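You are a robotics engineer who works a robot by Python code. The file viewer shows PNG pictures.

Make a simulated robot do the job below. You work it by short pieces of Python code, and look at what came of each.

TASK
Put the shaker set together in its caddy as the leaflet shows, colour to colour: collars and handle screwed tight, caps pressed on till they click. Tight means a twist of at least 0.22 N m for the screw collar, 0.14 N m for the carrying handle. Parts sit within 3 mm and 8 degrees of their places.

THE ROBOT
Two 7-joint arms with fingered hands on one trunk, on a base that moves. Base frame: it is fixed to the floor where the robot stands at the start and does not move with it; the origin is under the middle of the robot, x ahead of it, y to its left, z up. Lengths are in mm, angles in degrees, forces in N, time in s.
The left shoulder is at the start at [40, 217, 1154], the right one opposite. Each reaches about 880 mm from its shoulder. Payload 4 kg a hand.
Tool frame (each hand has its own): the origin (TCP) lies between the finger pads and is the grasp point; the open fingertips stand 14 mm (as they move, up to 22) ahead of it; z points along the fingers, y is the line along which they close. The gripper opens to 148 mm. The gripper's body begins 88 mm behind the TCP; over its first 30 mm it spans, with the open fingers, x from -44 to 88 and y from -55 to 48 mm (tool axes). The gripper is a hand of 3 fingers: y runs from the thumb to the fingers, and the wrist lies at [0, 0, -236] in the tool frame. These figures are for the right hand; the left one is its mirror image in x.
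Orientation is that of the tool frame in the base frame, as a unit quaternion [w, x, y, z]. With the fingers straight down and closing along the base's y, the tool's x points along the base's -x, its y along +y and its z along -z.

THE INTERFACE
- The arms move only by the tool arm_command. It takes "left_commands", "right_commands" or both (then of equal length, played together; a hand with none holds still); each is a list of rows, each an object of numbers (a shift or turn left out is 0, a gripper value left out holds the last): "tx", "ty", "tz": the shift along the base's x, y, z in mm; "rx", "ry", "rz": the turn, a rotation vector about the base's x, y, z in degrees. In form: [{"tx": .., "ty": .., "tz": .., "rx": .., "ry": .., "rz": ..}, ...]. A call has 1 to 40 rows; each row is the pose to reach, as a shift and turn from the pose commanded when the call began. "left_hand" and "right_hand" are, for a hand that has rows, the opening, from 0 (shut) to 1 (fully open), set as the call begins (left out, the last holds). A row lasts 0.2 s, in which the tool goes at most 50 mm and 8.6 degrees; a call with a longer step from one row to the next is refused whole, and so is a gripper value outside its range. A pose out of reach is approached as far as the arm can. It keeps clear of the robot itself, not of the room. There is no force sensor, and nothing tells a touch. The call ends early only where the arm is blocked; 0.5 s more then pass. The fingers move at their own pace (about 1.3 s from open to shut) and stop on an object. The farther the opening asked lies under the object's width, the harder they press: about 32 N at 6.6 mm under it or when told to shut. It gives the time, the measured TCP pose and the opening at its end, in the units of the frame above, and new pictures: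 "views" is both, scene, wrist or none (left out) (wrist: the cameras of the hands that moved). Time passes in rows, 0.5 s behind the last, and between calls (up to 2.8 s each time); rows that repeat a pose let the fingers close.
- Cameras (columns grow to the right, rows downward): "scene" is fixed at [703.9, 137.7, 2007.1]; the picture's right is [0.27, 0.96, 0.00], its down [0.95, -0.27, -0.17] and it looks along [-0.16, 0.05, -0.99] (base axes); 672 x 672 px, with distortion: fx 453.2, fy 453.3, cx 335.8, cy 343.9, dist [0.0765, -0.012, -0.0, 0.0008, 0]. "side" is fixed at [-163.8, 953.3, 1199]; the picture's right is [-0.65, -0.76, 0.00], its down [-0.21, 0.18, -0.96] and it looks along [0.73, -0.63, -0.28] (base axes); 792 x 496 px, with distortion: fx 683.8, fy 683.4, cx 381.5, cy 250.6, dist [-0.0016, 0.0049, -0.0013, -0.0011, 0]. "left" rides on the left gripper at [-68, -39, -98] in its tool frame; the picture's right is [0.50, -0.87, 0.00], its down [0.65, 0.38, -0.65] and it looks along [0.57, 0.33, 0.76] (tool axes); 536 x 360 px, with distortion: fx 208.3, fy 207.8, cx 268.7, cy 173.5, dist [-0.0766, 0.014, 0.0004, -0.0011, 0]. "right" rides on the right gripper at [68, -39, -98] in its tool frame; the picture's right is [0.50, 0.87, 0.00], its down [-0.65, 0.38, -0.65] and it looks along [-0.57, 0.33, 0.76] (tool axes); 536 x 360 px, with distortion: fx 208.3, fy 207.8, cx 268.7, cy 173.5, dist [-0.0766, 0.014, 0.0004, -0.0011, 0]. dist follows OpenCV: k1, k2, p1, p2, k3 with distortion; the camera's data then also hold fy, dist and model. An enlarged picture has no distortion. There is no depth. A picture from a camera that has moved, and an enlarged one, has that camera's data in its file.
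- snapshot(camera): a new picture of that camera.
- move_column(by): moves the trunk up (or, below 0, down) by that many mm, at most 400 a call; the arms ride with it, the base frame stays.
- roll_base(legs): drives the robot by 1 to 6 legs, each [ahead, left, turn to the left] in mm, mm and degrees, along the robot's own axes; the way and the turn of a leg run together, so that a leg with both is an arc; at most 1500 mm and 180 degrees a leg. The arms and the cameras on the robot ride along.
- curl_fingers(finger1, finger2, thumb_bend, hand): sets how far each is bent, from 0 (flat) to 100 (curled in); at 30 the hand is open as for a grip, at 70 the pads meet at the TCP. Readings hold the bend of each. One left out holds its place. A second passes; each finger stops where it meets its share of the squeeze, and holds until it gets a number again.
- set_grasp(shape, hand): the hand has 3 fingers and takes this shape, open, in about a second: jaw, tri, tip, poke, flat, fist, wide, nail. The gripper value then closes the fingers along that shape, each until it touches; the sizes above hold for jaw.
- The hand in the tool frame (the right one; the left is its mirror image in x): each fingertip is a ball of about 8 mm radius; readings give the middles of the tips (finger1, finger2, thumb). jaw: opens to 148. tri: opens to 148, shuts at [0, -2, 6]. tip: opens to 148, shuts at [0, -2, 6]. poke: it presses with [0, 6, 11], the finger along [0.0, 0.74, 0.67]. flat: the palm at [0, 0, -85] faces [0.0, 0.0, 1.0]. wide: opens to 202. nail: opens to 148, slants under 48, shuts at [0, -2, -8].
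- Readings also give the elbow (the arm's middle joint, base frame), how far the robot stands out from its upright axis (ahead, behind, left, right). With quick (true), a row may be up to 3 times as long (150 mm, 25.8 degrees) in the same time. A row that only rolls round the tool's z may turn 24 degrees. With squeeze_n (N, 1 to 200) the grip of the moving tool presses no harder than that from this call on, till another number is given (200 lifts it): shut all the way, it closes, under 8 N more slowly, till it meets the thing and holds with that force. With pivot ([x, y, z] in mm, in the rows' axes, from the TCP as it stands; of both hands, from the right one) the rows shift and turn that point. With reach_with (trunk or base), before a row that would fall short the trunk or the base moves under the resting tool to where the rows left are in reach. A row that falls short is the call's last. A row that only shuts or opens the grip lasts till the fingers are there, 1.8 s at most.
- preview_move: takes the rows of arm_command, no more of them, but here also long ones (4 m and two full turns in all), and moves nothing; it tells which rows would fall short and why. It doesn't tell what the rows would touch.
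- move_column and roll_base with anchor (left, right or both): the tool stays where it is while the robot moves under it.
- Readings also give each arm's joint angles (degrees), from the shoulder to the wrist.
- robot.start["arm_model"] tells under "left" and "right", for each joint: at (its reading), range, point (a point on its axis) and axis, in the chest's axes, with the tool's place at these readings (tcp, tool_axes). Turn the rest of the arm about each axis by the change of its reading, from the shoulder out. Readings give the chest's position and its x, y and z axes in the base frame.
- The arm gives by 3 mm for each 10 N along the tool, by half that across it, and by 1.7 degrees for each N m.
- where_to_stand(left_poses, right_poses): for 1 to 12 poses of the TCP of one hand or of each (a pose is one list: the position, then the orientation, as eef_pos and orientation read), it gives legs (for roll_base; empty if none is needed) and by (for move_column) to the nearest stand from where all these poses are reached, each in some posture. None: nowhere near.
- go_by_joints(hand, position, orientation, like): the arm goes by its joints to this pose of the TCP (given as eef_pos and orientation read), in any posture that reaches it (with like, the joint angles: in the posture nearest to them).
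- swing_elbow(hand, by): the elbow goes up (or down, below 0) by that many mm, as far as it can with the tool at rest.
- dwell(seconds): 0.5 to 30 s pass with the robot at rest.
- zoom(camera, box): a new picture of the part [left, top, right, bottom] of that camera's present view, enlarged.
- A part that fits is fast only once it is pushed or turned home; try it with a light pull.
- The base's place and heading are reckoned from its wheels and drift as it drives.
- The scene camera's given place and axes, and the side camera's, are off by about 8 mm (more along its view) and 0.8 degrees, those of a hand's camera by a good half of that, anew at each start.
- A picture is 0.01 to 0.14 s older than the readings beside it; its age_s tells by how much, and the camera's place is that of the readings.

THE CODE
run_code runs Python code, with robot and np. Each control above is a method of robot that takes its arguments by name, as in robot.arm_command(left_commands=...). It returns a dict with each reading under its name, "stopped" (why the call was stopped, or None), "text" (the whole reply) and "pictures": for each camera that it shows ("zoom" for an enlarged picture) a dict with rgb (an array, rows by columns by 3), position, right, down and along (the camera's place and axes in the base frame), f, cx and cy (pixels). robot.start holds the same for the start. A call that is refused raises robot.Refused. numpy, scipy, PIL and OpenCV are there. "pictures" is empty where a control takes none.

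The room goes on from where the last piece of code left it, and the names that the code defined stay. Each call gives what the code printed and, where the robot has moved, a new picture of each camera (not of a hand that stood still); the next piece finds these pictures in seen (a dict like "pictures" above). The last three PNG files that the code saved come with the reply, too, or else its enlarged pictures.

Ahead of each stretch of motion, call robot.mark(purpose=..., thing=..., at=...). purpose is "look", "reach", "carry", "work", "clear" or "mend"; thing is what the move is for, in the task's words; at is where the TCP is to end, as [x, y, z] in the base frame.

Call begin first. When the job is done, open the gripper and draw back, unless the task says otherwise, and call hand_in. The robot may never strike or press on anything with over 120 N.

Request:
begin()

```text
The code runs in /workdir/runs/start0.
t: 0.0
left_eef_pos: [428.2, 451.0, 1060.9]
left_orientation: [-0.001, 0.0, 1.0, 0.001]
left_finger_gap: 148.2
left_shape: jaw
left_bend: [30.0, 30.0, 30.0]
left_fingertips: [[-70.9, 41.7, 5.9], [71.1, 40.6, 5.5], [0.5, -82.4, 6.0]]
left_joint angles: [-22.5, 127.9, 14.6, 97.8, -82.4, 88.9, -100.4]
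left_elbow: [153.4, 504.1, 1356.0]
right_eef_pos: [526.8, -344.8, 1090.3]
right_orientation: [0.0, 0.0, 1.0, 0.0]
right_finger_gap: 147.8
right_shape: jaw
right_bend: [30.0, 30.0, 30.0]
right_fingertips: [[71.1, 41.4, 6.2], [-71.7, 41.5, 5.9], [0.7, -82.1, 6.4]]
right_joint angles: [115.8, 48.2, -100.1, 81.5, -119.6, 127.0, 78.2]
right_elbow: [281.7, -467.0, 1266.5]
trunk travel left (down, up): [-325.0, 181.0]
robot x, y, heading: [-0.6, -1.7, -0.0]
stands out: [611.0, 276.0, 577.0, 540.0]
chest position: [3.7, 1.4, 1154.0]
chest axes: [[1.0, 0.0, -0.004], [0.0, 1.0, -0.0003], [0.004, 0.0003, 1.0]]
at 0 s; pictures: scene, right, left, side
```

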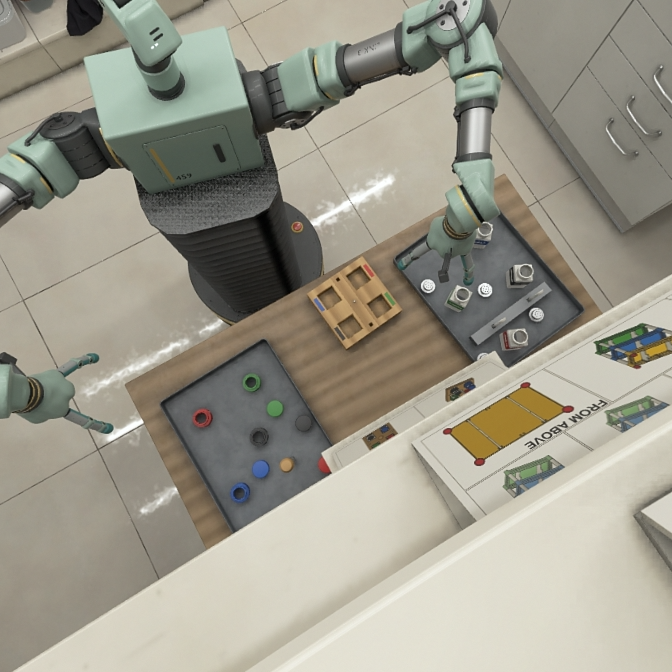

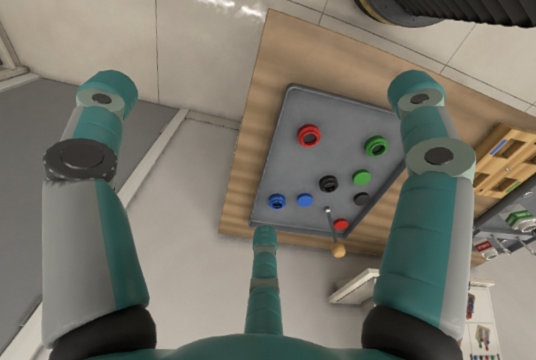

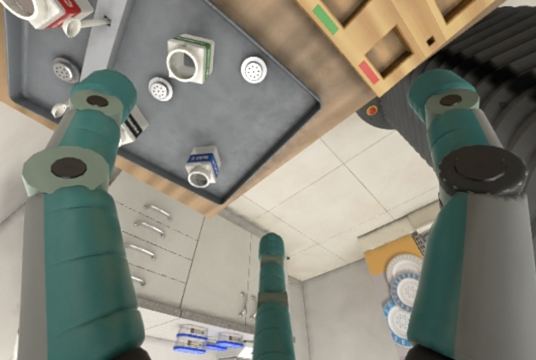

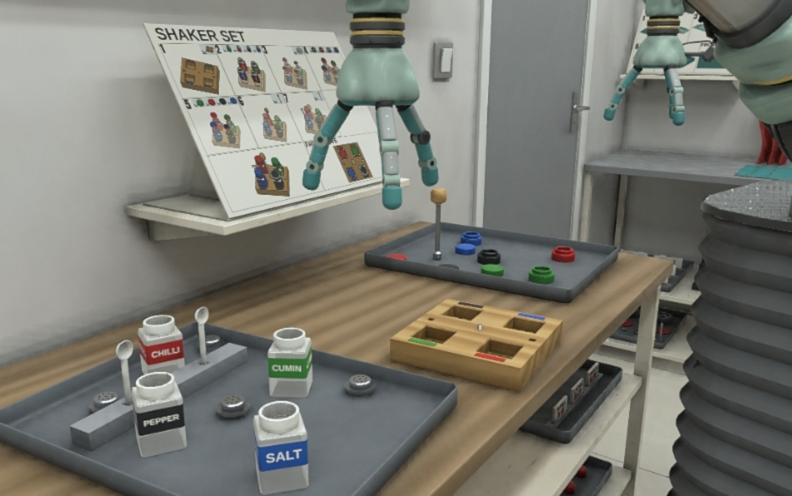

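```python
from PIL import Image
import cv2
print(robot.start.keys())
print(robot.start['arm_model'])
def save(p,name): Image.fromarray(np.asarray(p['rgb'] if isinstance(p,dict) else p).astype(np.uint8)).save(name)
r=robot.zoom(camera='side',box=[140,15,400,225]); save(r['pictures']['zoom'],'a.png'); print({k:(v if k!='rgb' else v.shape) for k,v in r['pictures']['zoom'].items()})
r=robot.zoom(camera='side',box=[150,35,280,155]); save(r['pictures']['zoom'],'b.png')
r=robot.zoom(camera='side',box=[250,35,390,205]); save(r['pictures']['zoom'],'c.png')
```

```text
dict_keys(['stopped', 'text', 't', 'left_eef_pos', 'left_orientation', 'left_finger_gap', 'left_shape', 'left_bend', 'left_fingertips', 'left_joint angles', 'left_elbow', 'right_eef_pos', 'right_orientation', 'right_finger_gap', 'right_shape', 'right_bend', 'right_fingertips', 'right_joint angles', 'right_elbow', 'trunk travel left (down, up)', 'robot x, y, heading', 'stands out', 'chest position', 'chest axes', 'pictures', 'arm_model'])
{'left': {'at': [-22.51, 127.9, 14.64, 97.84, -82.39, 88.89, -100.4], 'range': [[-66.0, 170.0], [-23.0, 147.0], [-147.0, 147.0], [2.0, 144.0], [-164.0, 164.0], [-164.0, 164.0], [-172.0, 172.0]], 'point': [[35.4, 146.0, 1.0], [35.4, 216.2, 1.0], [60.9, 302.6, 63.3], [149.7, 499.7, 203.2], [243.3, 499.3, 196.5], [418.9, 449.9, 147.7], [419.3, 450.0, 92.7]], 'axis': [[0.0, -1.0, -0.0003], [0.9253, 0.0001, -0.3792], [-0.2329, -0.7889, -0.5686], [-0.0557, 0.5946, -0.8021], [-0.9301, 0.2613, 0.2582], [-0.1599, 0.8515, 0.4993], [-0.0071, -0.0004, 1.0]], 'slides': [False, False, False, False, False, False, False], 'tcp': [420.6, 450.0, -88.0], 'tool_axes': [[-1.0, 0.0, -0.0071], [-0.0001, 1.0, 0.0004], [0.0071, 0.0004, -1.0]]}, 'right': {'at': [115.77, 48.23, -100.05, 81.46, -119.63, 126.97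, 78.25], 'range': [[-66.0, 170.0], [-23.0, 147.0], [-147.0, 147.0], [2.0, 144.0], [-164.0, 164.0], [-164.0, 164.0], [-172.0, 172.0]], 'point': [[35.4, -146.8, 0.9], [35.4, -216.9, 0.9], [101.0, -298.7, 32.9], [276.3, -469.7, 112.4], [363.4, -446.9, 138.7], [517.8, -345.3, 177.7], [518.2, -345.3, 122.8]], 'axis': [[0.0, -1.0, -0.0003], [0.4383, 0.0003, -0.8988], [0.5988, -0.7459, 0.2917], [-0.3145, 0.116, 0.9421], [0.8173, 0.5379, 0.2067], [0.1801, 0.8479, -0.4986], [0.007, 0.0003, -1.0]], 'slides': [False, False, False, False, False, False, False], 'tcp': [519.5, -345.3, -57.9], 'tool_axes': [[-1.0, 0.0002, -0.007], [0.0002, 1.0, 0.0003], [0.007, 0.0003, -1.0]]}}
{'position': array([-163.8,  953.3, 1199. ]), 'right': array([-0.654 , -0.7565,  0.    ]), 'down': array([-0.2094,  0.1811, -0.9609]), 'along': array([ 0.7269, -0.6285, -0.2768]), 'f': 1622.1, 'cx': 660.0, 'cy': 558.5, 'age_s': 0.136, 'rgb': (498, 792, 3)}
at 0 s; pictures: a.png, b.png, c.png
```

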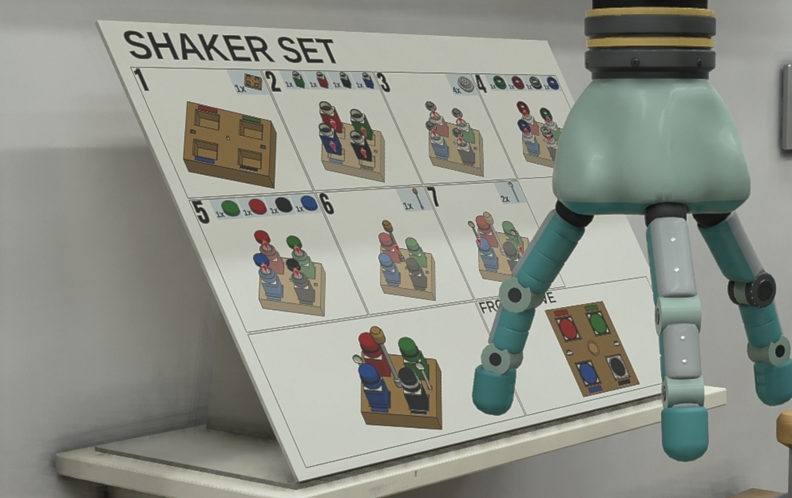

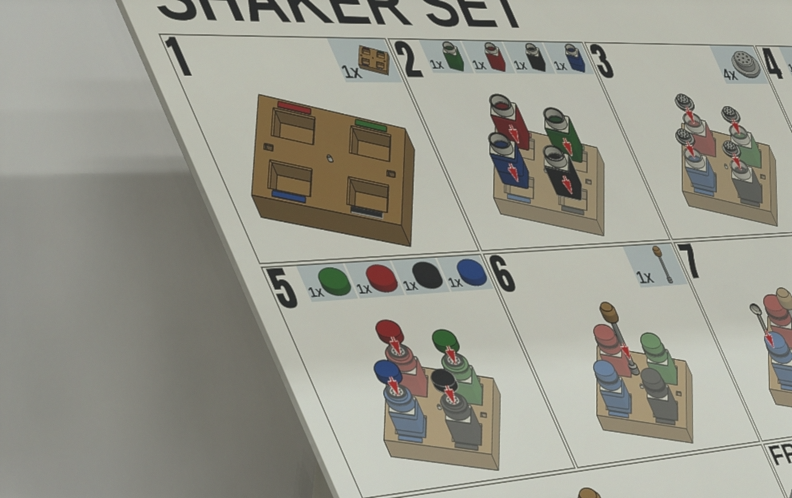

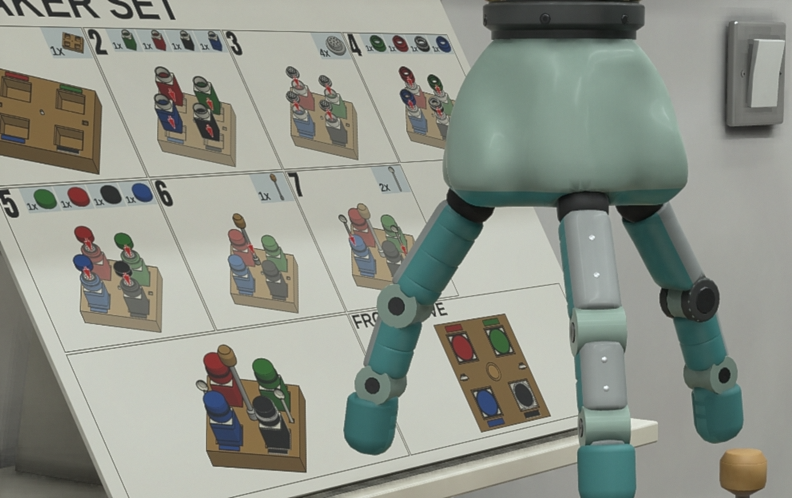

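```python
def Z(cam,box,name):
    r=robot.zoom(camera=cam,box=box); p=r['pictures']['zoom']; save(p,name); return p
Z('side',[235,140,305,205],'a.png')
Z('side',[320,130,385,190],'b.png')
Z('side',[215,40,295,100],'c.png')
```

```text
at 0 s; pictures: a.png, b.png, c.png
```

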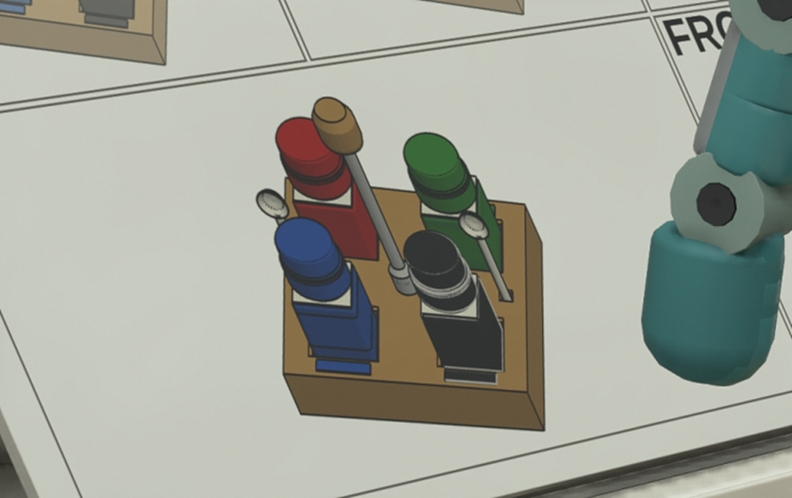

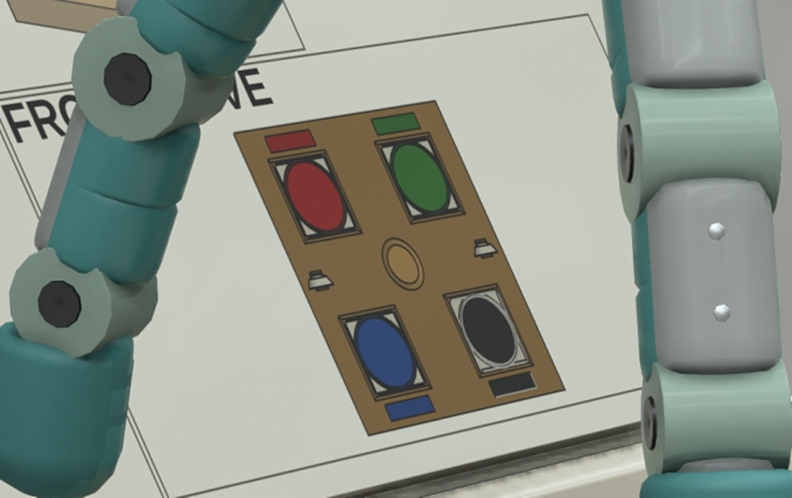

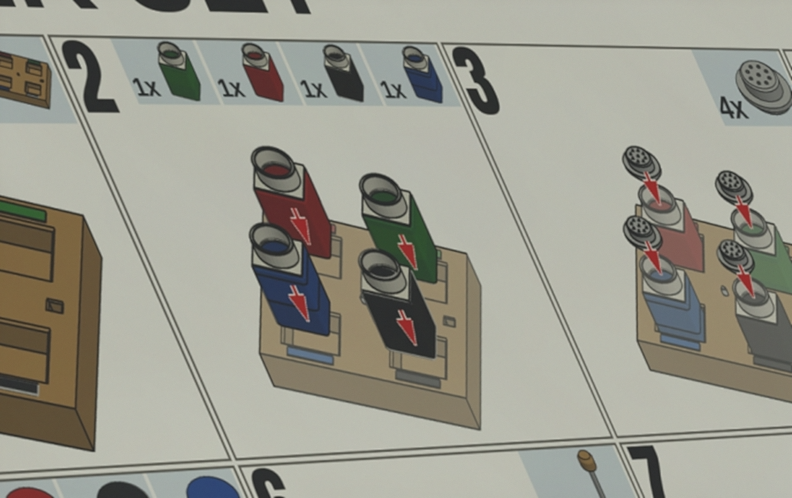

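```python
zc=Z('scene',[295,240,415,360],'a.png')
zl=Z('scene',[390,190,600,400],'b.png')
zr=Z('scene',[150,330,360,540],'c.png')
```

```text
at 0 s; pictures: a.png, b.png, c.png
```

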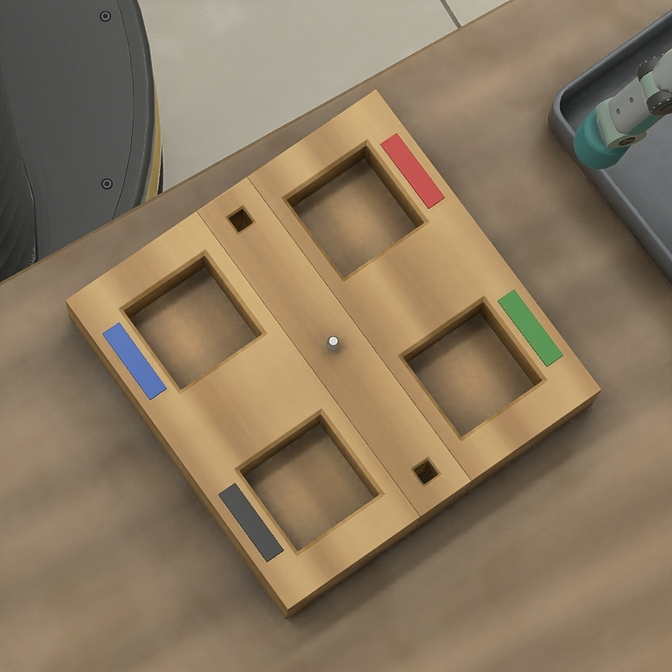

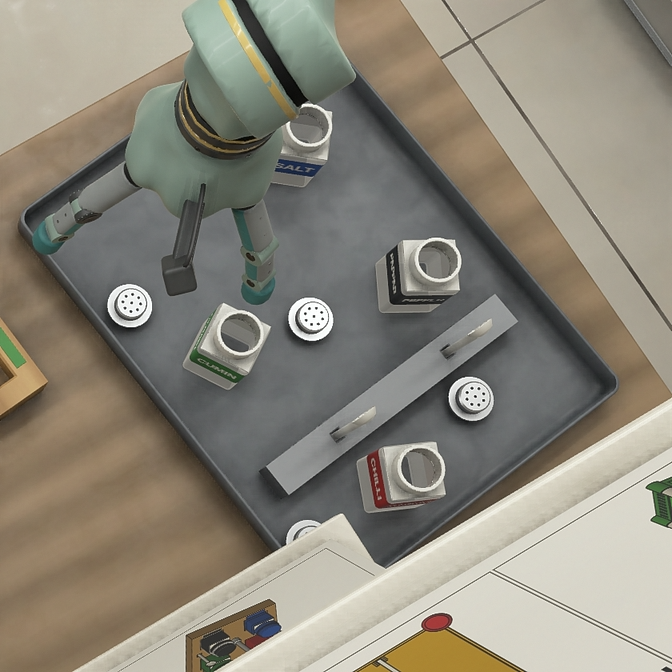

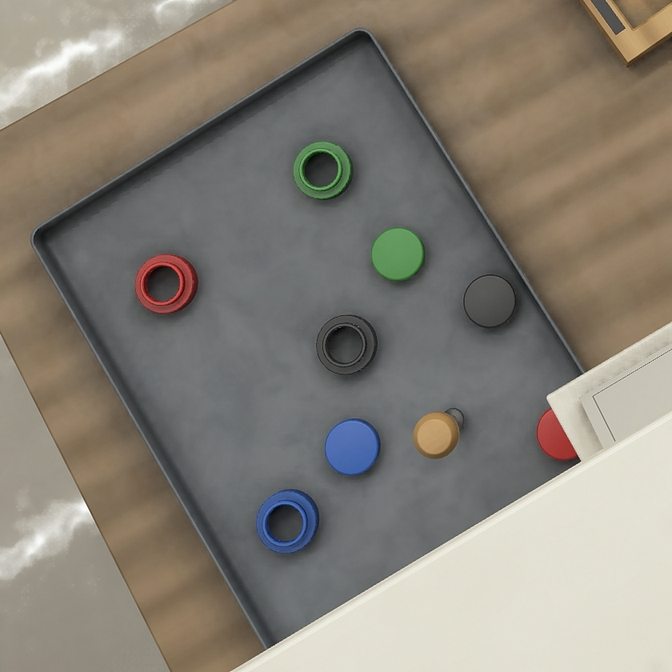

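```python
sc=Z('side',[380,280,580,400],'a.png')
sl=Z('side',[60,280,400,496],'b.png')
sr=Z('side',[360,170,630,310],'c.png')
```

```text
at 0 s; pictures: a.png, b.png, c.png
```

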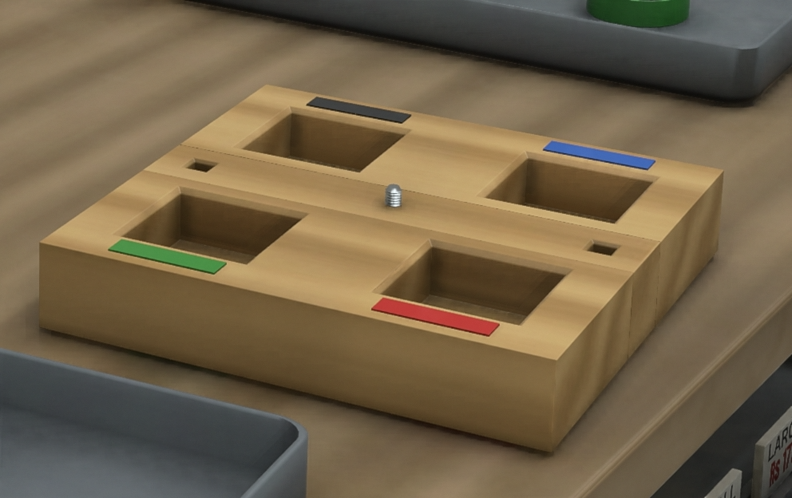

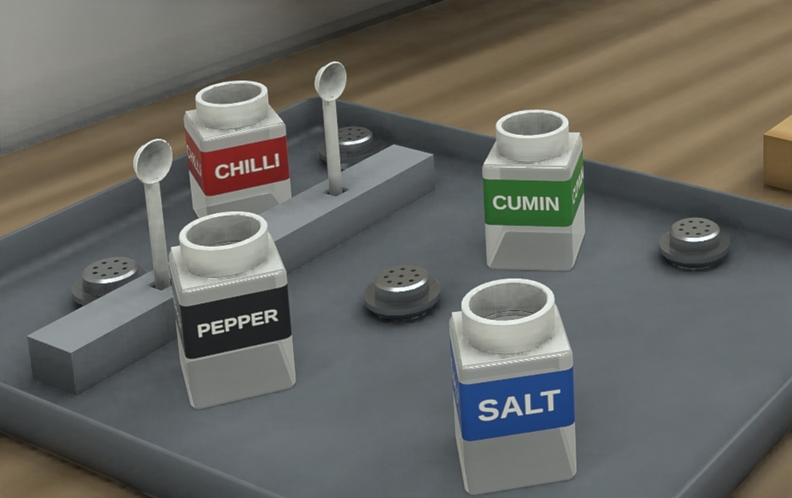

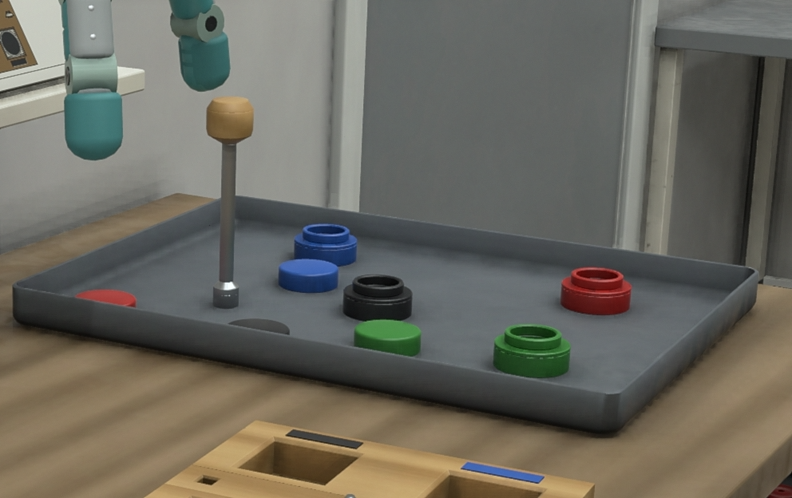

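```python
S=robot.start['pictures']
for k,p in S.items(): print(k,{a:(b if a!='rgb' else b.shape) for a,b in p.items()})
print(robot.start['text'])
l1=Z('left',[0,0,280,200],'a.png')
l2=Z('left',[280,0,536,130],'b.png')
r1=Z('right',[230,70,420,270],'c.png')
```

```text
scene {'position': array([ 703.9,  137.7, 2007.1]), 'right': array([0.2713, 0.9625, 0.    ]), 'down': array([ 0.9487, -0.2675, -0.1687]), 'along': array([-0.1624,  0.0458, -0.9857]), 'f': 453.2, 'cx': 335.8, 'cy': 343.9, 'fy': 453.3, 'dist': array([ 0.0765, -0.012 , -0.    ,  0.0008,  0.    ]), 'model': 'radial', 'age_s': 0.123, 'rgb': (672, 672, 3)}
right {'position': array([ 460.8, -385. , 1187.8]), 'right': array([-5.008e-01,  8.655e-01,  7.000e-04]), 'down': array([0.6557, 0.3789, 0.6531]), 'along': array([ 0.565 ,  0.3276, -0.7573]), 'f': 208.3, 'cx': 268.7, 'cy': 173.5, 'fy': 207.8, 'dist': array([-0.0766,  0.014 ,  0.0004, -0.0011,  0.    ]), 'model': 'radial', 'age_s': 0.134, 'rgb': (360, 536, 3)}
left {'position': array([ 495.8,  412.4, 1157.9]), 'right': array([-0.4991, -0.8665,  0.0012]), 'down': array([-0.6558,  0.3786,  0.6531]), 'along': array([-0.5664,  0.3251, -0.7573]), 'f': 208.3, 'cx': 268.7, 'cy': 173.5, 'fy': 207.8, 'dist': array([-0.0766,  0.014 ,  0.0004, -0.0011,  0.    ]), 'model': 'radial', 'age_s': 0.111, 'rgb': (360, 536, 3)}
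side {'position': array([-163.8,  953.3, 1199. ]), 'right': array([-0.654 , -0.7565,  0.    ]), 'down': array([-0.2094,  0.1811, -0.9609]), 'along': array([ 0.7269, -0.6285, -0.2768]), 'f': 683.8, 'cx': 381.5, 'cy': 250.6, 'fy': 683.4, 'dist': array([-0.0016,  0.0049, -0.0013, -0.0011,  0.    ]), 'model': 'radial', 'age_s': 0.136, 'rgb': (496, 792, 3)}
t: 0.0
left_eef_pos: [428.2, 451.0, 1060.9]
left_orientation: [-0.001, 0.0, 1.0, 0.001]
left_finger_gap: 148.2
left_shape: jaw
left_bend: [30.0, 30.0, 30.0]
left_fingertips: [[-70.9, 41.7, 5.9], [71.1, 40.6, 5.5], [0.5, -82.4, 6.0]]
left_joint angles: [-22.5, 127.9, 14.6, 97.8, -82.4, 88.9, -100.4]
left_elbow: [153.4, 504.1, 1356.0]
right_eef_pos: [526.8, -344.8, 1090.3]
right_orientation: [0.0, 0.0, 1.0, 0.0]
right_finger_gap: 147.8
right_shape: jaw
right_bend: [30.0, 30.0, 30.0]
right_fingertips: [[71.1, 41.4, 6.2], [-71.7, 41.5, 5.9], [0.7, -82.1, 6.4]]
right_joint angles: [115.8, 48.2, -100.1, 81.5, -119.6, 127.0, 78.2]
right_elbow: [281.7, -467.0, 1266.5]
trunk travel left (down, up): [-325.0, 181.0]
robot x, y, heading: [-0.6, -1.7, -0.0]
stands out: [611.0, 276.0, 577.0, 540.0]
chest position: [3.7, 1.4, 1154.0]
chest axes: [[1.0, 0.0, -0.004], [0.0, 1.0, -0.0003], [0.004, 0.0003, 1.0]]
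at 0 s; pictures: a.png, b.png, c.png
```

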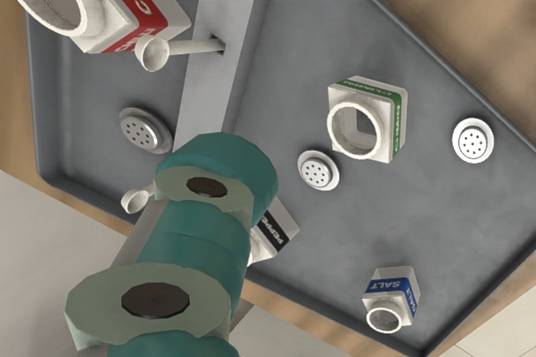

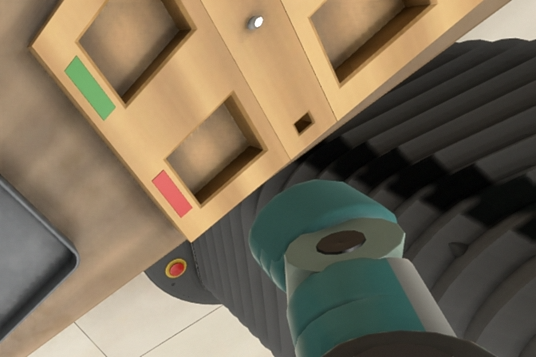

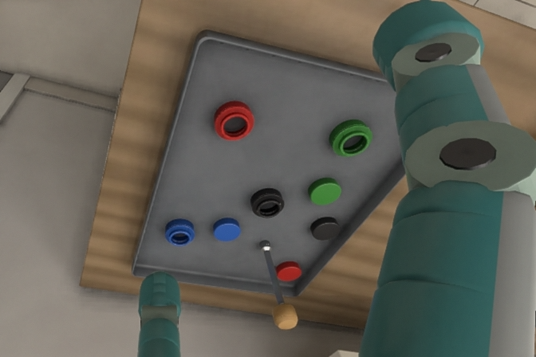

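```python
from scipy.spatial.transform import Rotation as Rot
from scipy.optimize import least_squares
np.set_printoptions(precision=2,suppress=True,linewidth=160)
def camR(p):
    M=np.array([p['right'],p['down'],p['along']],float).T
    U,_,Vt=np.linalg.svd(M); return U@Vt
def nrm(p,uv):
    uv=np.array(uv,float).reshape(-1,2)
    if 'dist' in p:
        K=np.array([[p['f'],0,p['cx']],[0,p.get('fy',p['f']),p['cy']],[0,0,1.]])
        return cv2.undistortPointsIter(uv.reshape(-1,1,2),K,np.array(p['dist'],float),None,None,(3,50,1e-9)).reshape(-1,2)
    return (uv-[p['cx'],p['cy']])/p['f']
def ray0(p,uv):
    n=nrm(p,uv)[0]; d=camR(p)@np.r_[n,1]; return np.array(p['position'],float),d/np.linalg.norm(d)
def tri_rays(rs):
    A=np.zeros((3,3));b=np.zeros(3)
    for o,d in rs:
        M=np.eye(3)-np.outer(d,d);A+=M;b+=M@o
    X=np.linalg.solve(A,b)
    return X,np.array([np.linalg.norm(np.cross(X-o,d)) for o,d in rs])
pts={'A':[(zc,(376,90)),(sc,(557,360)),(l2,(191,242))],'B':[(zc,(600,390)),(sc,(40,243)),(l2,(31,47))],'C':[(zc,(287,611)),(sc,(267,85))],'D':[(zc,(66,301)),(sc,(723,171))],
'stud':[(zc,(333,341)),(sc,(394,185)),(l2,(258,21))],
'knob':[(zr,(435,435)),(sr,(230,118)),(r1,(285,317))],
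'colR':[(zr,(163,284)),(sr,(597,274)),(r1,(235,124))],
'cumin':[(zl,(240,334)),(sl,(532,123)),(l1,(352,130))],
'salt':[(zl,(309,127)),(sl,(508,299)),(l1,(384,319))],
'sv1':[(zl,(131,302)),(sl,(695,228)),(l1,(473,142))],
}
for k,v in pts.items(): print(k,*tri_rays([ray0(p,uv) for p,uv in v]))
print({a:b for a,b in zc.items() if a!='rgb'})
print({a:b for a,b in l2.items() if a!='rgb'})
a=Z('side',[290,150,450,220],'a.png')
b=Z('side',[590,60,710,140],'b.png')
c=Z('scene',[50,340,130,445],'c.png')
```

```text
A [301.31 322.62 831.3 ] [5.59 3.22 6.43]
B [475.98 384.46 830.52] [7.   1.99 7.46]
C [531.38 215.03 829.94] [0.28 0.28]
D [358.91 154.94 830.18] [1. 1.]
stud [420.09 266.08 839.28] [7.47 3.72 8.64]
knob [771.84  -2.4  931.28] [6.91 3.12 8.29]
colR [ 604.59 -197.44  817.91] [6.73 2.12 6.72]
cumin [489.42 537.4  875.86] [6.66 2.21 7.91]
salt [335.35 649.05 876.79] [4.21 0.18 4.05]
sv1 [426.84 476.31 817.6 ] [7.04 0.73 6.92]
{'position': array([ 703.9,  137.7, 2007.1]), 'right': array([0.27, 0.96, 0.  ]), 'down': array([ 0.95, -0.27, -0.17]), 'along': array([-0.16,  0.05, -0.99]), 'f': 2542.6, 'cx': 228.6, 'cy': 580.9, 'age_s': 0.123}
{'position': array([ 495.8,  412.4, 1157.9]), 'right': array([-0.5 , -0.87,  0.  ]), 'down': array([-0.66,  0.38,  0.65]), 'along': array([-0.57,  0.33, -0.76]), 'f': 386.2, 'cx': -21.1, 'cy': 388.8, 'age_s': 0.111}
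at 0 s; pictures: a.png, b.png, c.png
```

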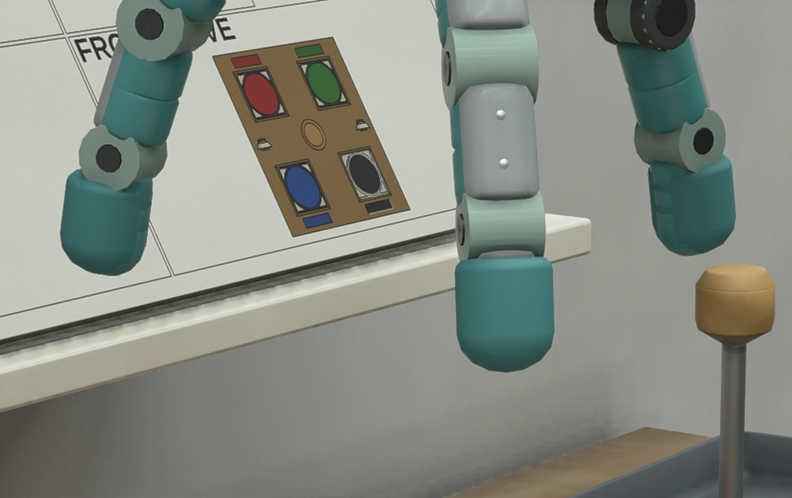

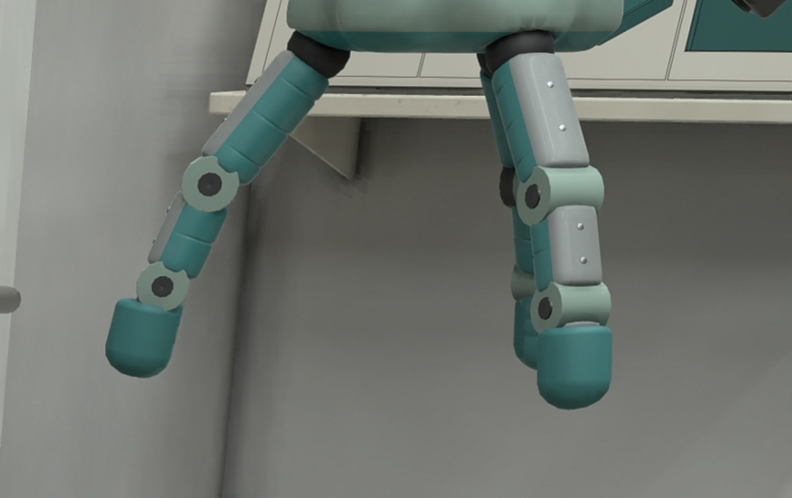

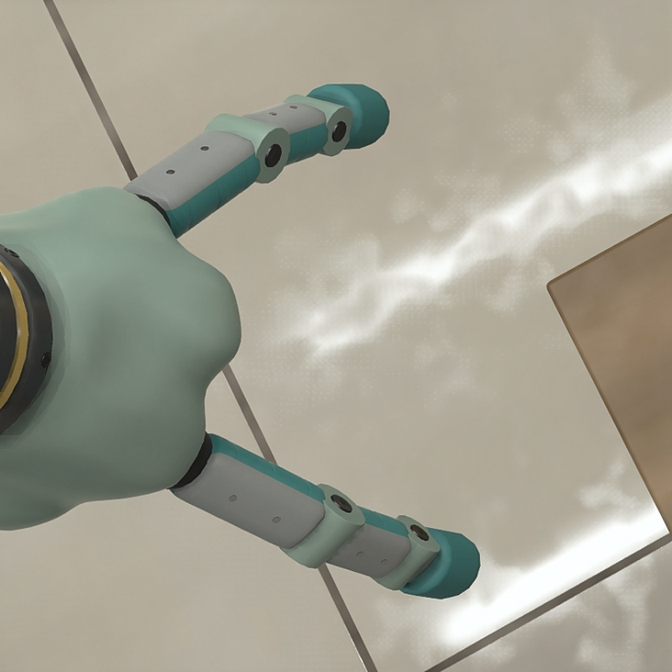

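```python
sfL,sfR,cfR=a,b,c
cfL=Z('scene',[390,215,490,300],'a.png')
lf=Z('left',[0,40,536,360],'b.png')
rf=Z('right',[0,40,536,360],'c.png')
def plane(p,uv,z,rf_=None):
    o,d=(rf_ or ray0)(p,uv); return o+d*(z-o[2])/d[2]
for n,uv in dict(tl=(125,383),tr=(503,173),lt1=(163,403),lt2=(265,340),rt1=(395,257),rt3=(583,310)).items(): print(n,plane(S['scene'],uv,800 if n[0]=='t' else 825))
print(tri_rays([ray0(S['scene'],(322,453)),ray0(S['side'],(409,179))]))
print(tri_rays([ray0(S['scene'],(498,351)),ray0(S['side'],(216,226))]))
```

```text
tl [ 455.07 -366.91  800.  ]
tr [161.47 781.56 800.  ]
lt1 [ 536.79 -275.01  825.  ]
lt2 [448.25  15.12 825.  ]
rt1 [321.8  412.92 825.  ]
rt3 [598.18 840.67 825.  ]
(array([759.96,  88.74, 974.01]), array([1.52, 1.52]))
(array([651.14, 538.43, 976.89]), array([2.03, 2.03]))
at 0 s; pictures: a.png, b.png, c.png
```

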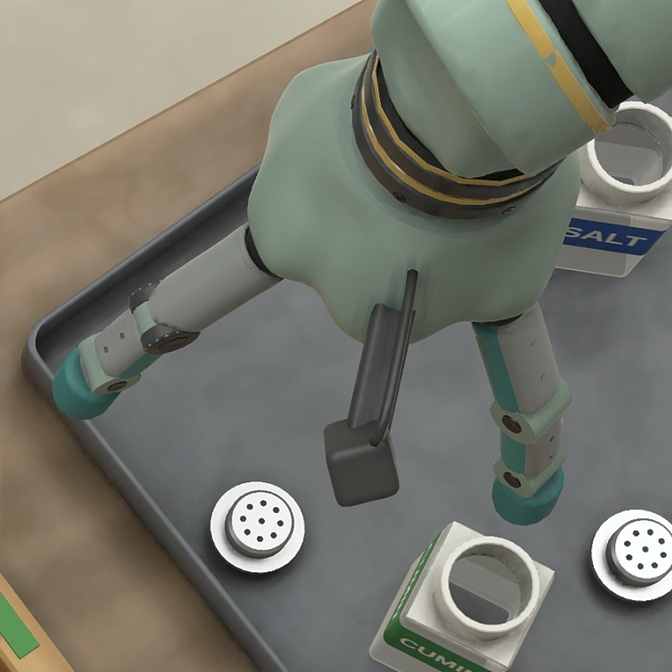

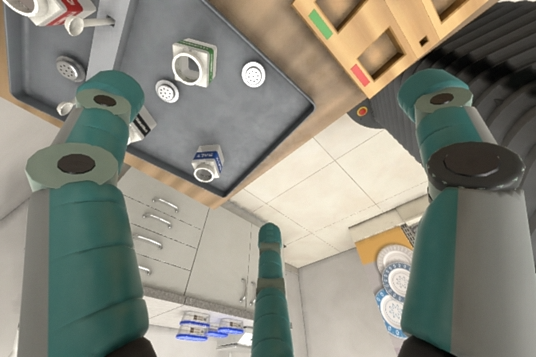

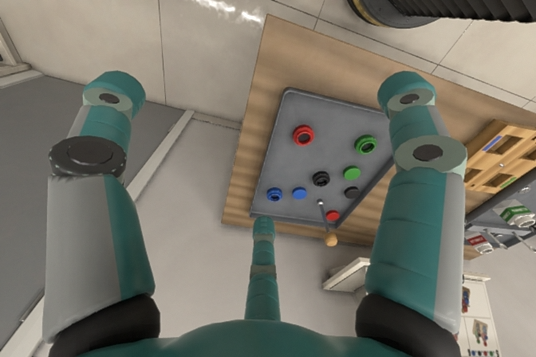

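```python
lib=r'''
import numpy as np, cv2
from PIL import Image
from scipy.spatial.transform import Rotation as Rot
from scipy.optimize import least_squares
from scipy.ndimage import map_coordinates, gaussian_filter
CAM={k:np.zeros(6) for k in ['scene','side','left','right']}
GG={0:np.zeros(3)}     # world -> robot's reckoned frame, per stand
STAND=[0]
def tag(p,cam):
    p['cam']=cam; p['stand']=STAND[0]; p['R0']=camR(p); return p
def Z(cam,box,name=None):
    r=robot.zoom(camera=cam,box=[int(round(x)) for x in box]); p=tag(r['pictures']['zoom'],cam)
    if name: save(p,name)
    return p
def snap(cam):
    r=robot.snapshot(camera=cam); return tag(r['pictures'][cam],cam)
def Rz(a): 
    a=np.radians(a); c,s=np.cos(a),np.sin(a); return np.array([[c,-s,0],[s,c,0],[0,0,1.]])
def pose(p,C=None):
    c=(C or CAM)[p['cam']]
    R=p['R0']@Rot.from_rotvec(np.radians(c[3:6])).as_matrix(); t=np.array(p['position'],float)+p['R0']@c[:3]
    return R,t
def proj_Rt(p,R,t,X):
    Xc=(np.atleast_2d(X)-t)@R
    n=Xc[:,:2]/Xc[:,2:3]
    if 'dist' in p:
        k1,k2,p1,p2,k3=p['dist']; x,y=n.T; r2=x*x+y*y; k=1+k1*r2+k2*r2**2+k3*r2**3
        n=np.c_[x*k+2*p1*x*y+p2*(r2+2*x*x),y*k+p1*(r2+2*y*y)+2*p2*x*y]
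        return n*[p['f'],p.get('fy',p['f'])]+[p['cx'],p['cy']]
    return n*p['f']+[p['cx'],p['cy']]
def proj(p,X,C=None): return proj_Rt(p,*pose(p,C),X)
def ray(p,uv):
    R,t=pose(p); d=R@np.r_[nrm(p,uv)[0],1]; return t,d/np.linalg.norm(d)
def onz(p,uv,z):
    o,d=ray(p,uv); return o+d*(z-o[2])/d[2]
def quatR(q): return Rot.from_quat([q[1],q[2],q[3],q[0]]).as_matrix()
def Rquat(R):
    q=Rot.from_matrix(R).as_quat(); return [q[3],q[0],q[1],q[2]]
def blob(p,uv,tol=28):
    im=cv2.GaussianBlur(np.ascontiguousarray(p['rgb']).astype(np.uint8),(3,3),0); m=np.zeros((im.shape[0]+2,im.shape[1]+2),np.uint8)
    cv2.floodFill(im,m,(int(uv[0]),int(uv[1])),0,(tol,)*3,(tol,)*3,cv2.FLOODFILL_FIXED_RANGE|cv2.FLOODFILL_MASK_ONLY|4|(1<<8))
    m=m[1:-1,1:-1]; cs,_=cv2.findContours(m,cv2.RETR_EXTERNAL,cv2.CHAIN_APPROX_NONE); c=max(cs,key=len); h=cv2.convexHull(c); M=cv2.moments(h)
    return np.array([M['m10']/M['m00'],M['m01']/M['m00']]),M['m00']
'''
exec(lib)
for k,p in S.items(): tag(p,k)
for p,k in [(zc,'scene'),(zl,'scene'),(zr,'scene'),(cfR,'scene'),(cfL,'scene'),(sc,'side'),(sl,'side'),(sr,'side'),(sfL,'side'),(sfR,'side'),(l1,'left'),(l2,'left'),(lf,'left'),(r1,'right'),(rf,'right')]: tag(p,k)
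def sheet(ps,name,cols=2,w=None):
    ims=[np.asarray(p['rgb'] if isinstance(p,dict) else p).astype(np.uint8) for p in ps]
    H=max(i.shape[0] for i in ims);W=max(i.shape[1] for i in ims); rows=(len(ims)+cols-1)//cols
    o=np.zeros((H*rows,W*cols,3),np.uint8)
    for k,i in enumerate(ims): o[(k//cols)*H:(k//cols)*H+i.shape[0],(k%cols)*W:(k%cols)*W+i.shape[1]]=i
    save(o,name)
la=Z('left',[130,20,290,125],'a.png'); rb=Z('right',[255,110,395,265],'b.png'); rc=Z('right',[446,110,536,270],'c.png')
```

```text
at 0 s; pictures: a.png, b.png, c.png
```

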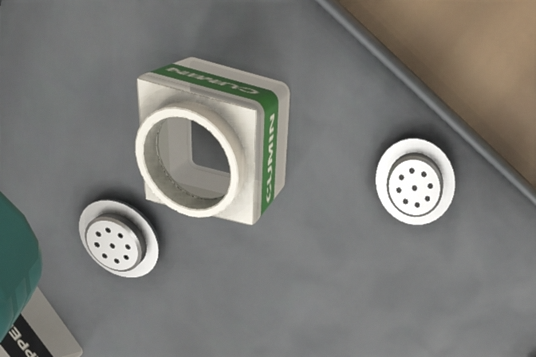

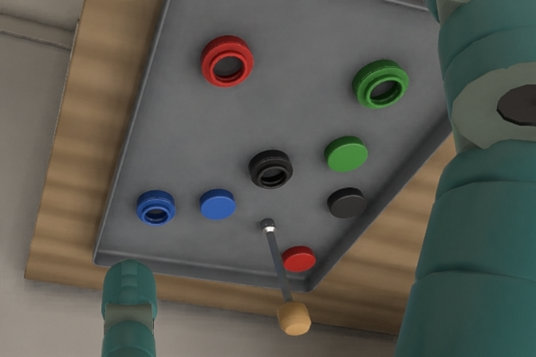

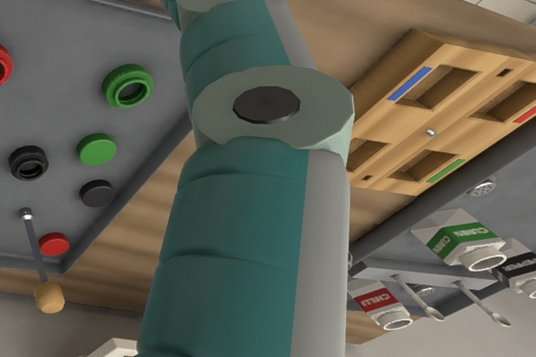

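```python
st0=robot.start
def toolT(r,h): return quatR(r[h+'_orientation']),np.array(r[h+'_eef_pos'],float)
def B(p,uv,tol=22):
    c,a=blob(p,uv,tol)
    if np.linalg.norm(c-uv)>4: print('blob off',uv,c,a); return np.array(uv,float)
    return c
PT={'A':[(zc,(376,90)),(sc,(557,360)),(l2,(191,242))],'B':[(zc,(600,390)),(sc,(40,243)),(l2,(31,47))],'C':[(zc,(287,611)),(sc,(267,85))],'D':[(zc,(66,301)),(sc,(723,171)),(rc,(441,42))],
'stud':[(zc,(333,341)),(sc,(394,186)),(l2,(258,21)),(rc,(433,134))],
'h1':[(zc,(238,219)),(sc,(602,247)),(l2,(304,123)),(rc,(505,73))],'h2':[(zc,(425,471)),(sc,(201,165))],
'lr':[(zc,B(zc,(413,171))),(sc,B(sc,(436,315))),(l2,B(l2,(172,194)))],
'lg':[(zc,B(zc,(531,328))),(sc,B(sc,(168,255))),(l2,B(l2,(90,88))),(rc,(446,171))],
'lb':[(zc,B(zc,(134,361))),(sc,B(sc,(599,154))),(rc,(410,83))],
'lk':[(zc,B(zc,(251,522))),(sc,B(sc,(358,108)))],
'sv1':[(cfL,(262,521)),(la,(414,188)),(sl,(695,228))],'sv2':[(zl,(315,316)),(la,(113,245)),(sl,(403,276))],'sv3':[(zl,(476,397)),(l1,(140,132)),(sl,(109,268))],
'jg':[(cfL,(489,587)),(la,(186,163)),(sl,(532,123)),(rc,(487,262))],'jb':[(zl,(309,127)),(sl,(508,299)),(l1,(384,319))],
'jr':[(zl,(421,469)),(sl,(232,93)),(rc,(397,324))],'jk':[(zl,(437,261)),(sl,(223,229))],
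'cr':[(zr,(163,284)),(sr,(597,274)),(rb,(229,67))],'cg':[(zr,(321,169)),(sr,(532,331)),(rb,(385,92))],'ck':[(zr,(344,344)),(sr,(378,281)),(rb,(273,175))],'cb':[(zr,(285,523)),(sr,(325,230)),(rb,(156,215))],
'pg':[(zr,(397,254)),(sr,(387,328)),(rb,(347,155))],'pb':[(zr,(352,447)),(sr,(308,267)),(rb,(217,205))],'pk':[(zr,(489,301)),(rb,(347,204)),(sr,(259,327))],
}
# finger pins: (pic, hand, finger, joint(0 distal,1 middle,2 tip ball), uv)
FP=[(sfL,'left',0,1,(149,23)),(sfL,'left',0,0,(108,158)),(sfL,'left',2,0,(703,141)),(sfL,'left',1,0,(461,232)),(sfL,'left',1,1,(447,69)),
(sfR,'right',1,1,(210,184)),(sfR,'right',1,0,(162,286)),(sfR,'right',0,1,(532,196)),(sfR,'right',0,0,(545,308)),
(cfR,'right',0,1,(273,155)),(cfR,'right',0,0,(339,131)),(cfR,'right',1,1,(341,502)),(cfR,'right',1,0,(420,534)),
(cfL,'left',2,0,(118,385)),(cfL,'left',0,1,(512,424)),(cfL,'left',0,0,(513,480)),
(l1,'left',0,0,(206,187)),(l1,'left',0,1,(156,300)),(l2,'left',2,0,(341,243)),(r1,'right',0,0,(433,53)),(r1,'right',0,1,(467,154)),(rf,'right',2,0,(109,98)),
(sfL,'left',0,2,(106,234)),(sfL,'left',1,2,(505,324)),(sfL,'left',2,2,(694,215))]
ANG={'left':[150,30,270],'right':[30,150,270]}
def pin(p,h,f,j,par):
    R,t=toolT(st0,h); a=np.radians(ANG[h][f]); er=np.array([np.cos(a),np.sin(a),0]); et=np.array([-er[1],er[0],0])
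    if j==2: return t+R@(82*er+[0,0,4])
    r,w,z=par[j]; c=t+R@(r*er+[0,0,z]); s=np.sign((np.array(p['position'])-c)@(R@et)); return c+s*w*(R@et)
cams=['scene','side','left','right']; names=list(PT)
X0=np.array([tri_rays([ray(p,uv) for p,uv in PT[n]])[0] for n in names])
x0=np.r_[np.zeros(24),[78,9,-18,62,11,-48],X0.ravel()]
def res(x):
    C={c:x[6*i:6*i+6] for i,c in enumerate(cams)}; par=x[24:30].reshape(2,3); X=x[30:].reshape(-1,3); o=[]
    for i,n in enumerate(names):
        for p,uv in PT[n]: o.append((proj(p,X[i],C)[0]-uv)/1.0)
    for p,h,f,j,uv in FP:
        P=pin(p,h,f,j,par); d=np.linalg.norm(P-p['position']); o.append((proj(p,P,C)[0]-uv)/np.hypot(1,(0.4 if j<2 else 1)*p['f']/d))
    for c in cams:
        s=1 if c in('scene','side') else .55
        o.append(C[c]/(s*np.array([6,6,10,.6,.6,.6])))
    return np.concatenate(o)
sol=least_squares(res,x0,loss='soft_l1'); x=sol.x
for i,c in enumerate(cams): CAM[c]=x[6*i:6*i+6].copy(); print(c,CAM[c])
print(x[24:30]); W={n:x[30+3*i:33+3*i] for i,n in enumerate(names)}
for n in names: print(n,W[n],[np.round(proj(p,W[n])[0]-uv,1).tolist() for p,uv in PT[n]])
for p,h,f,j,uv in FP: print(p['cam'],h,f,j,proj(p,pin(p,h,f,j,x[24:30].reshape(2,3)))[0]-uv)
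```

```text
scene [-3.59  5.97 -7.63 -0.19  0.15  0.2 ]
side [ 1.18 -1.54 -0.19  0.2  -0.28 -0.14]
left [-1.88 -2.69 11.2   0.1  -0.08  0.31]
right [ 4.39 -0.5   2.47 -0.5   0.23  0.1 ]
[ 78.59   8.21 -15.73  66.77   9.15 -47.77]
A [306.63 324.35 833.08] [[-0.7, -0.4], [-0.5, 0.0], [-0.1, -0.1]]
B [479.75 385.34 832.54] [[0.9, -0.6], [0.1, 0.2], [0.5, -1.0]]
C [541.12 211.31 832.32] [[-0.5, -0.3], [-0.5, 0.0]]
D [367.68 151.05 832.43] [[-0.9, 0.4], [-0.5, 0.4], [3.1, 0.2]]
stud [423.77 268.08 839.98] [[-0.3, 0.4], [-0.2, 0.3], [0.2, 0.1], [0.9, 0.3]]
h1 [351.71 242.73 833.37] [[1.6, 0.4], [0.4, -0.1], [0.2, -0.2], [0.1, -1.0]]
h2 [494.95 293.22 833.03] [[0.2, 0.1], [0.2, -0.0]]
lr [351.16 329.7  834.04] [[0.3, 0.4], [0.0, 0.1], [0.7, 0.5]]
lg [441.87 361.48 833.83] [[0.1, 0.1], [-0.4, -0.2], [1.4, 1.3], [-1.1, -0.7]]
lb [405.18 174.89 833.99] [[-0.2, -0.2], [-0.1, 0.0], [-0.1, 0.0]]
lk [495.91 206.68 833.49] [[0.0, 0.0], [0.0, -0.0]]
sv1 [431.61 476.57 820.2 ] [[-0.3, -0.3], [-0.1, -0.2], [-0.4, -0.0]]
sv2 [485.04 620.56 820.14] [[-1.6, 0.3], [-0.3, 0.4], [-0.2, 0.0]]
sv3 [588.86 728.85 819.6 ] [[-0.1, 0.4], [-3.3, 1.2], [0.7, 0.5]]
jg [493.26 536.11 876.85] [[1.1, -1.1], [0.4, -0.6], [0.4, -0.1], [-1.8, 0.4]]
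jb [342.33 646.59 876.87] [[0.0, 0.3], [0.2, 0.1], [-0.4, 0.5]]
jr [637.05 638.86 876.84] [[0.4, -0.6], [0.1, -0.3], [-1.0, -0.8]]
jk [479.81 710.15 876.89] [[1.6, 0.2], [0.5, 0.1]]
cr [ 609.15 -195.75  825.47] [[-1.0, -0.8], [-0.5, 0.4], [-0.1, 0.7]]
cg [555.85 -51.33 826.27] [[-0.4, 0.4], [-0.2, 0.1], [0.7, -0.1]]
ck [695.62 -67.66 825.31] [[0.0, 0.2], [0.4, 0.4], [0.2, 0.9]]
cb [ 815.61 -145.78  825.16] [[0.1, 0.2], [0.0, -0.3], [0.2, -0.7]]
pg [637.98 -10.23 816.86] [[-0.1, 0.1], [0.3, 0.4], [0.0, 1.6]]
pb [774.73 -83.39 815.6 ] [[-0.4, 0.2], [0.1, 0.5], [0.6, 0.8]]
pk [694.24  50.62 816.5 ] [[-1.1, -0.1], [0.4, 0.6], [-0.4, 0.3]]
side left 0 1 [ 0.25 -0.02]
side left 0 0 [ 0.21 -0.54]
side left 2 0 [-0.77  0.67]
side left 1 0 [ 0.98 -2.86]
side left 1 1 [ 0.39 -1.35]
side right 1 1 [-0.4 -1.2]
side right 1 0 [-1.03 -1.01]
side right 0 1 [ 1.03 -0.25]
side right 0 0 [1.47 0.11]
scene right 0 1 [0.35 0.13]
scene right 0 0 [ 0.28 -0.77]
scene right 1 1 [0.72 1.13]
scene right 1 0 [ 0.11 -0.52]
scene left 2 0 [0.05 0.73]
scene left 0 1 [-0.72  0.33]
scene left 0 0 [-0.25 -0.24]
left left 0 0 [0.17 0.22]
left left 0 1 [ 0.03 -0.01]
left left 2 0 [-3.11 -0.81]
right right 0 0 [ 0.53 -1.09]
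right right 0 1 [-1.75 -0.53]
right right 2 0 [-0.08  0.4 ]
side left 0 2 [ 5.98 -0.26]
side left 1 2 [-1.58  0.13]
side left 2 2 [-6.99  1.17]
at 0 s; pictures: none, as the robot has not moved
```

```python
def zat(cam,X,half,name=None,base=None):
    p=base or (S[cam] if cam in('scene','side') else snap(cam)); uv=proj(p,X)[0]; R,t=pose(p); d=(np.array(X)-t)@R[:,2]
    H,Wd=p['rgb'].shape[:2]; h=max(half*p['f']/d,H/12.); w=h*Wd/H
    u=np.clip(uv[0],min(w,Wd/2),max(Wd-w,Wd/2)); v=np.clip(uv[1],min(h,H/2),max(H-h,H/2))
    return Z(cam,[max(u-w,0),max(v-h,0),min(u+w,Wd),min(v+h,H)],name)
s_salt=zat('side',W['jb']-[0,0,32],48,'a.png')
s_sv=zat('side',W['sv2']+[0,0,20],30,'b.png')
s_col=zat('side',(W['cg']+W['ck'])/2,30,'c.png')
for p in (s_salt,s_sv,s_col): print(p['f'])
```

```text
3405.8
4103.8
4093.4
at 0 s; pictures: a.png, b.png, c.png
```

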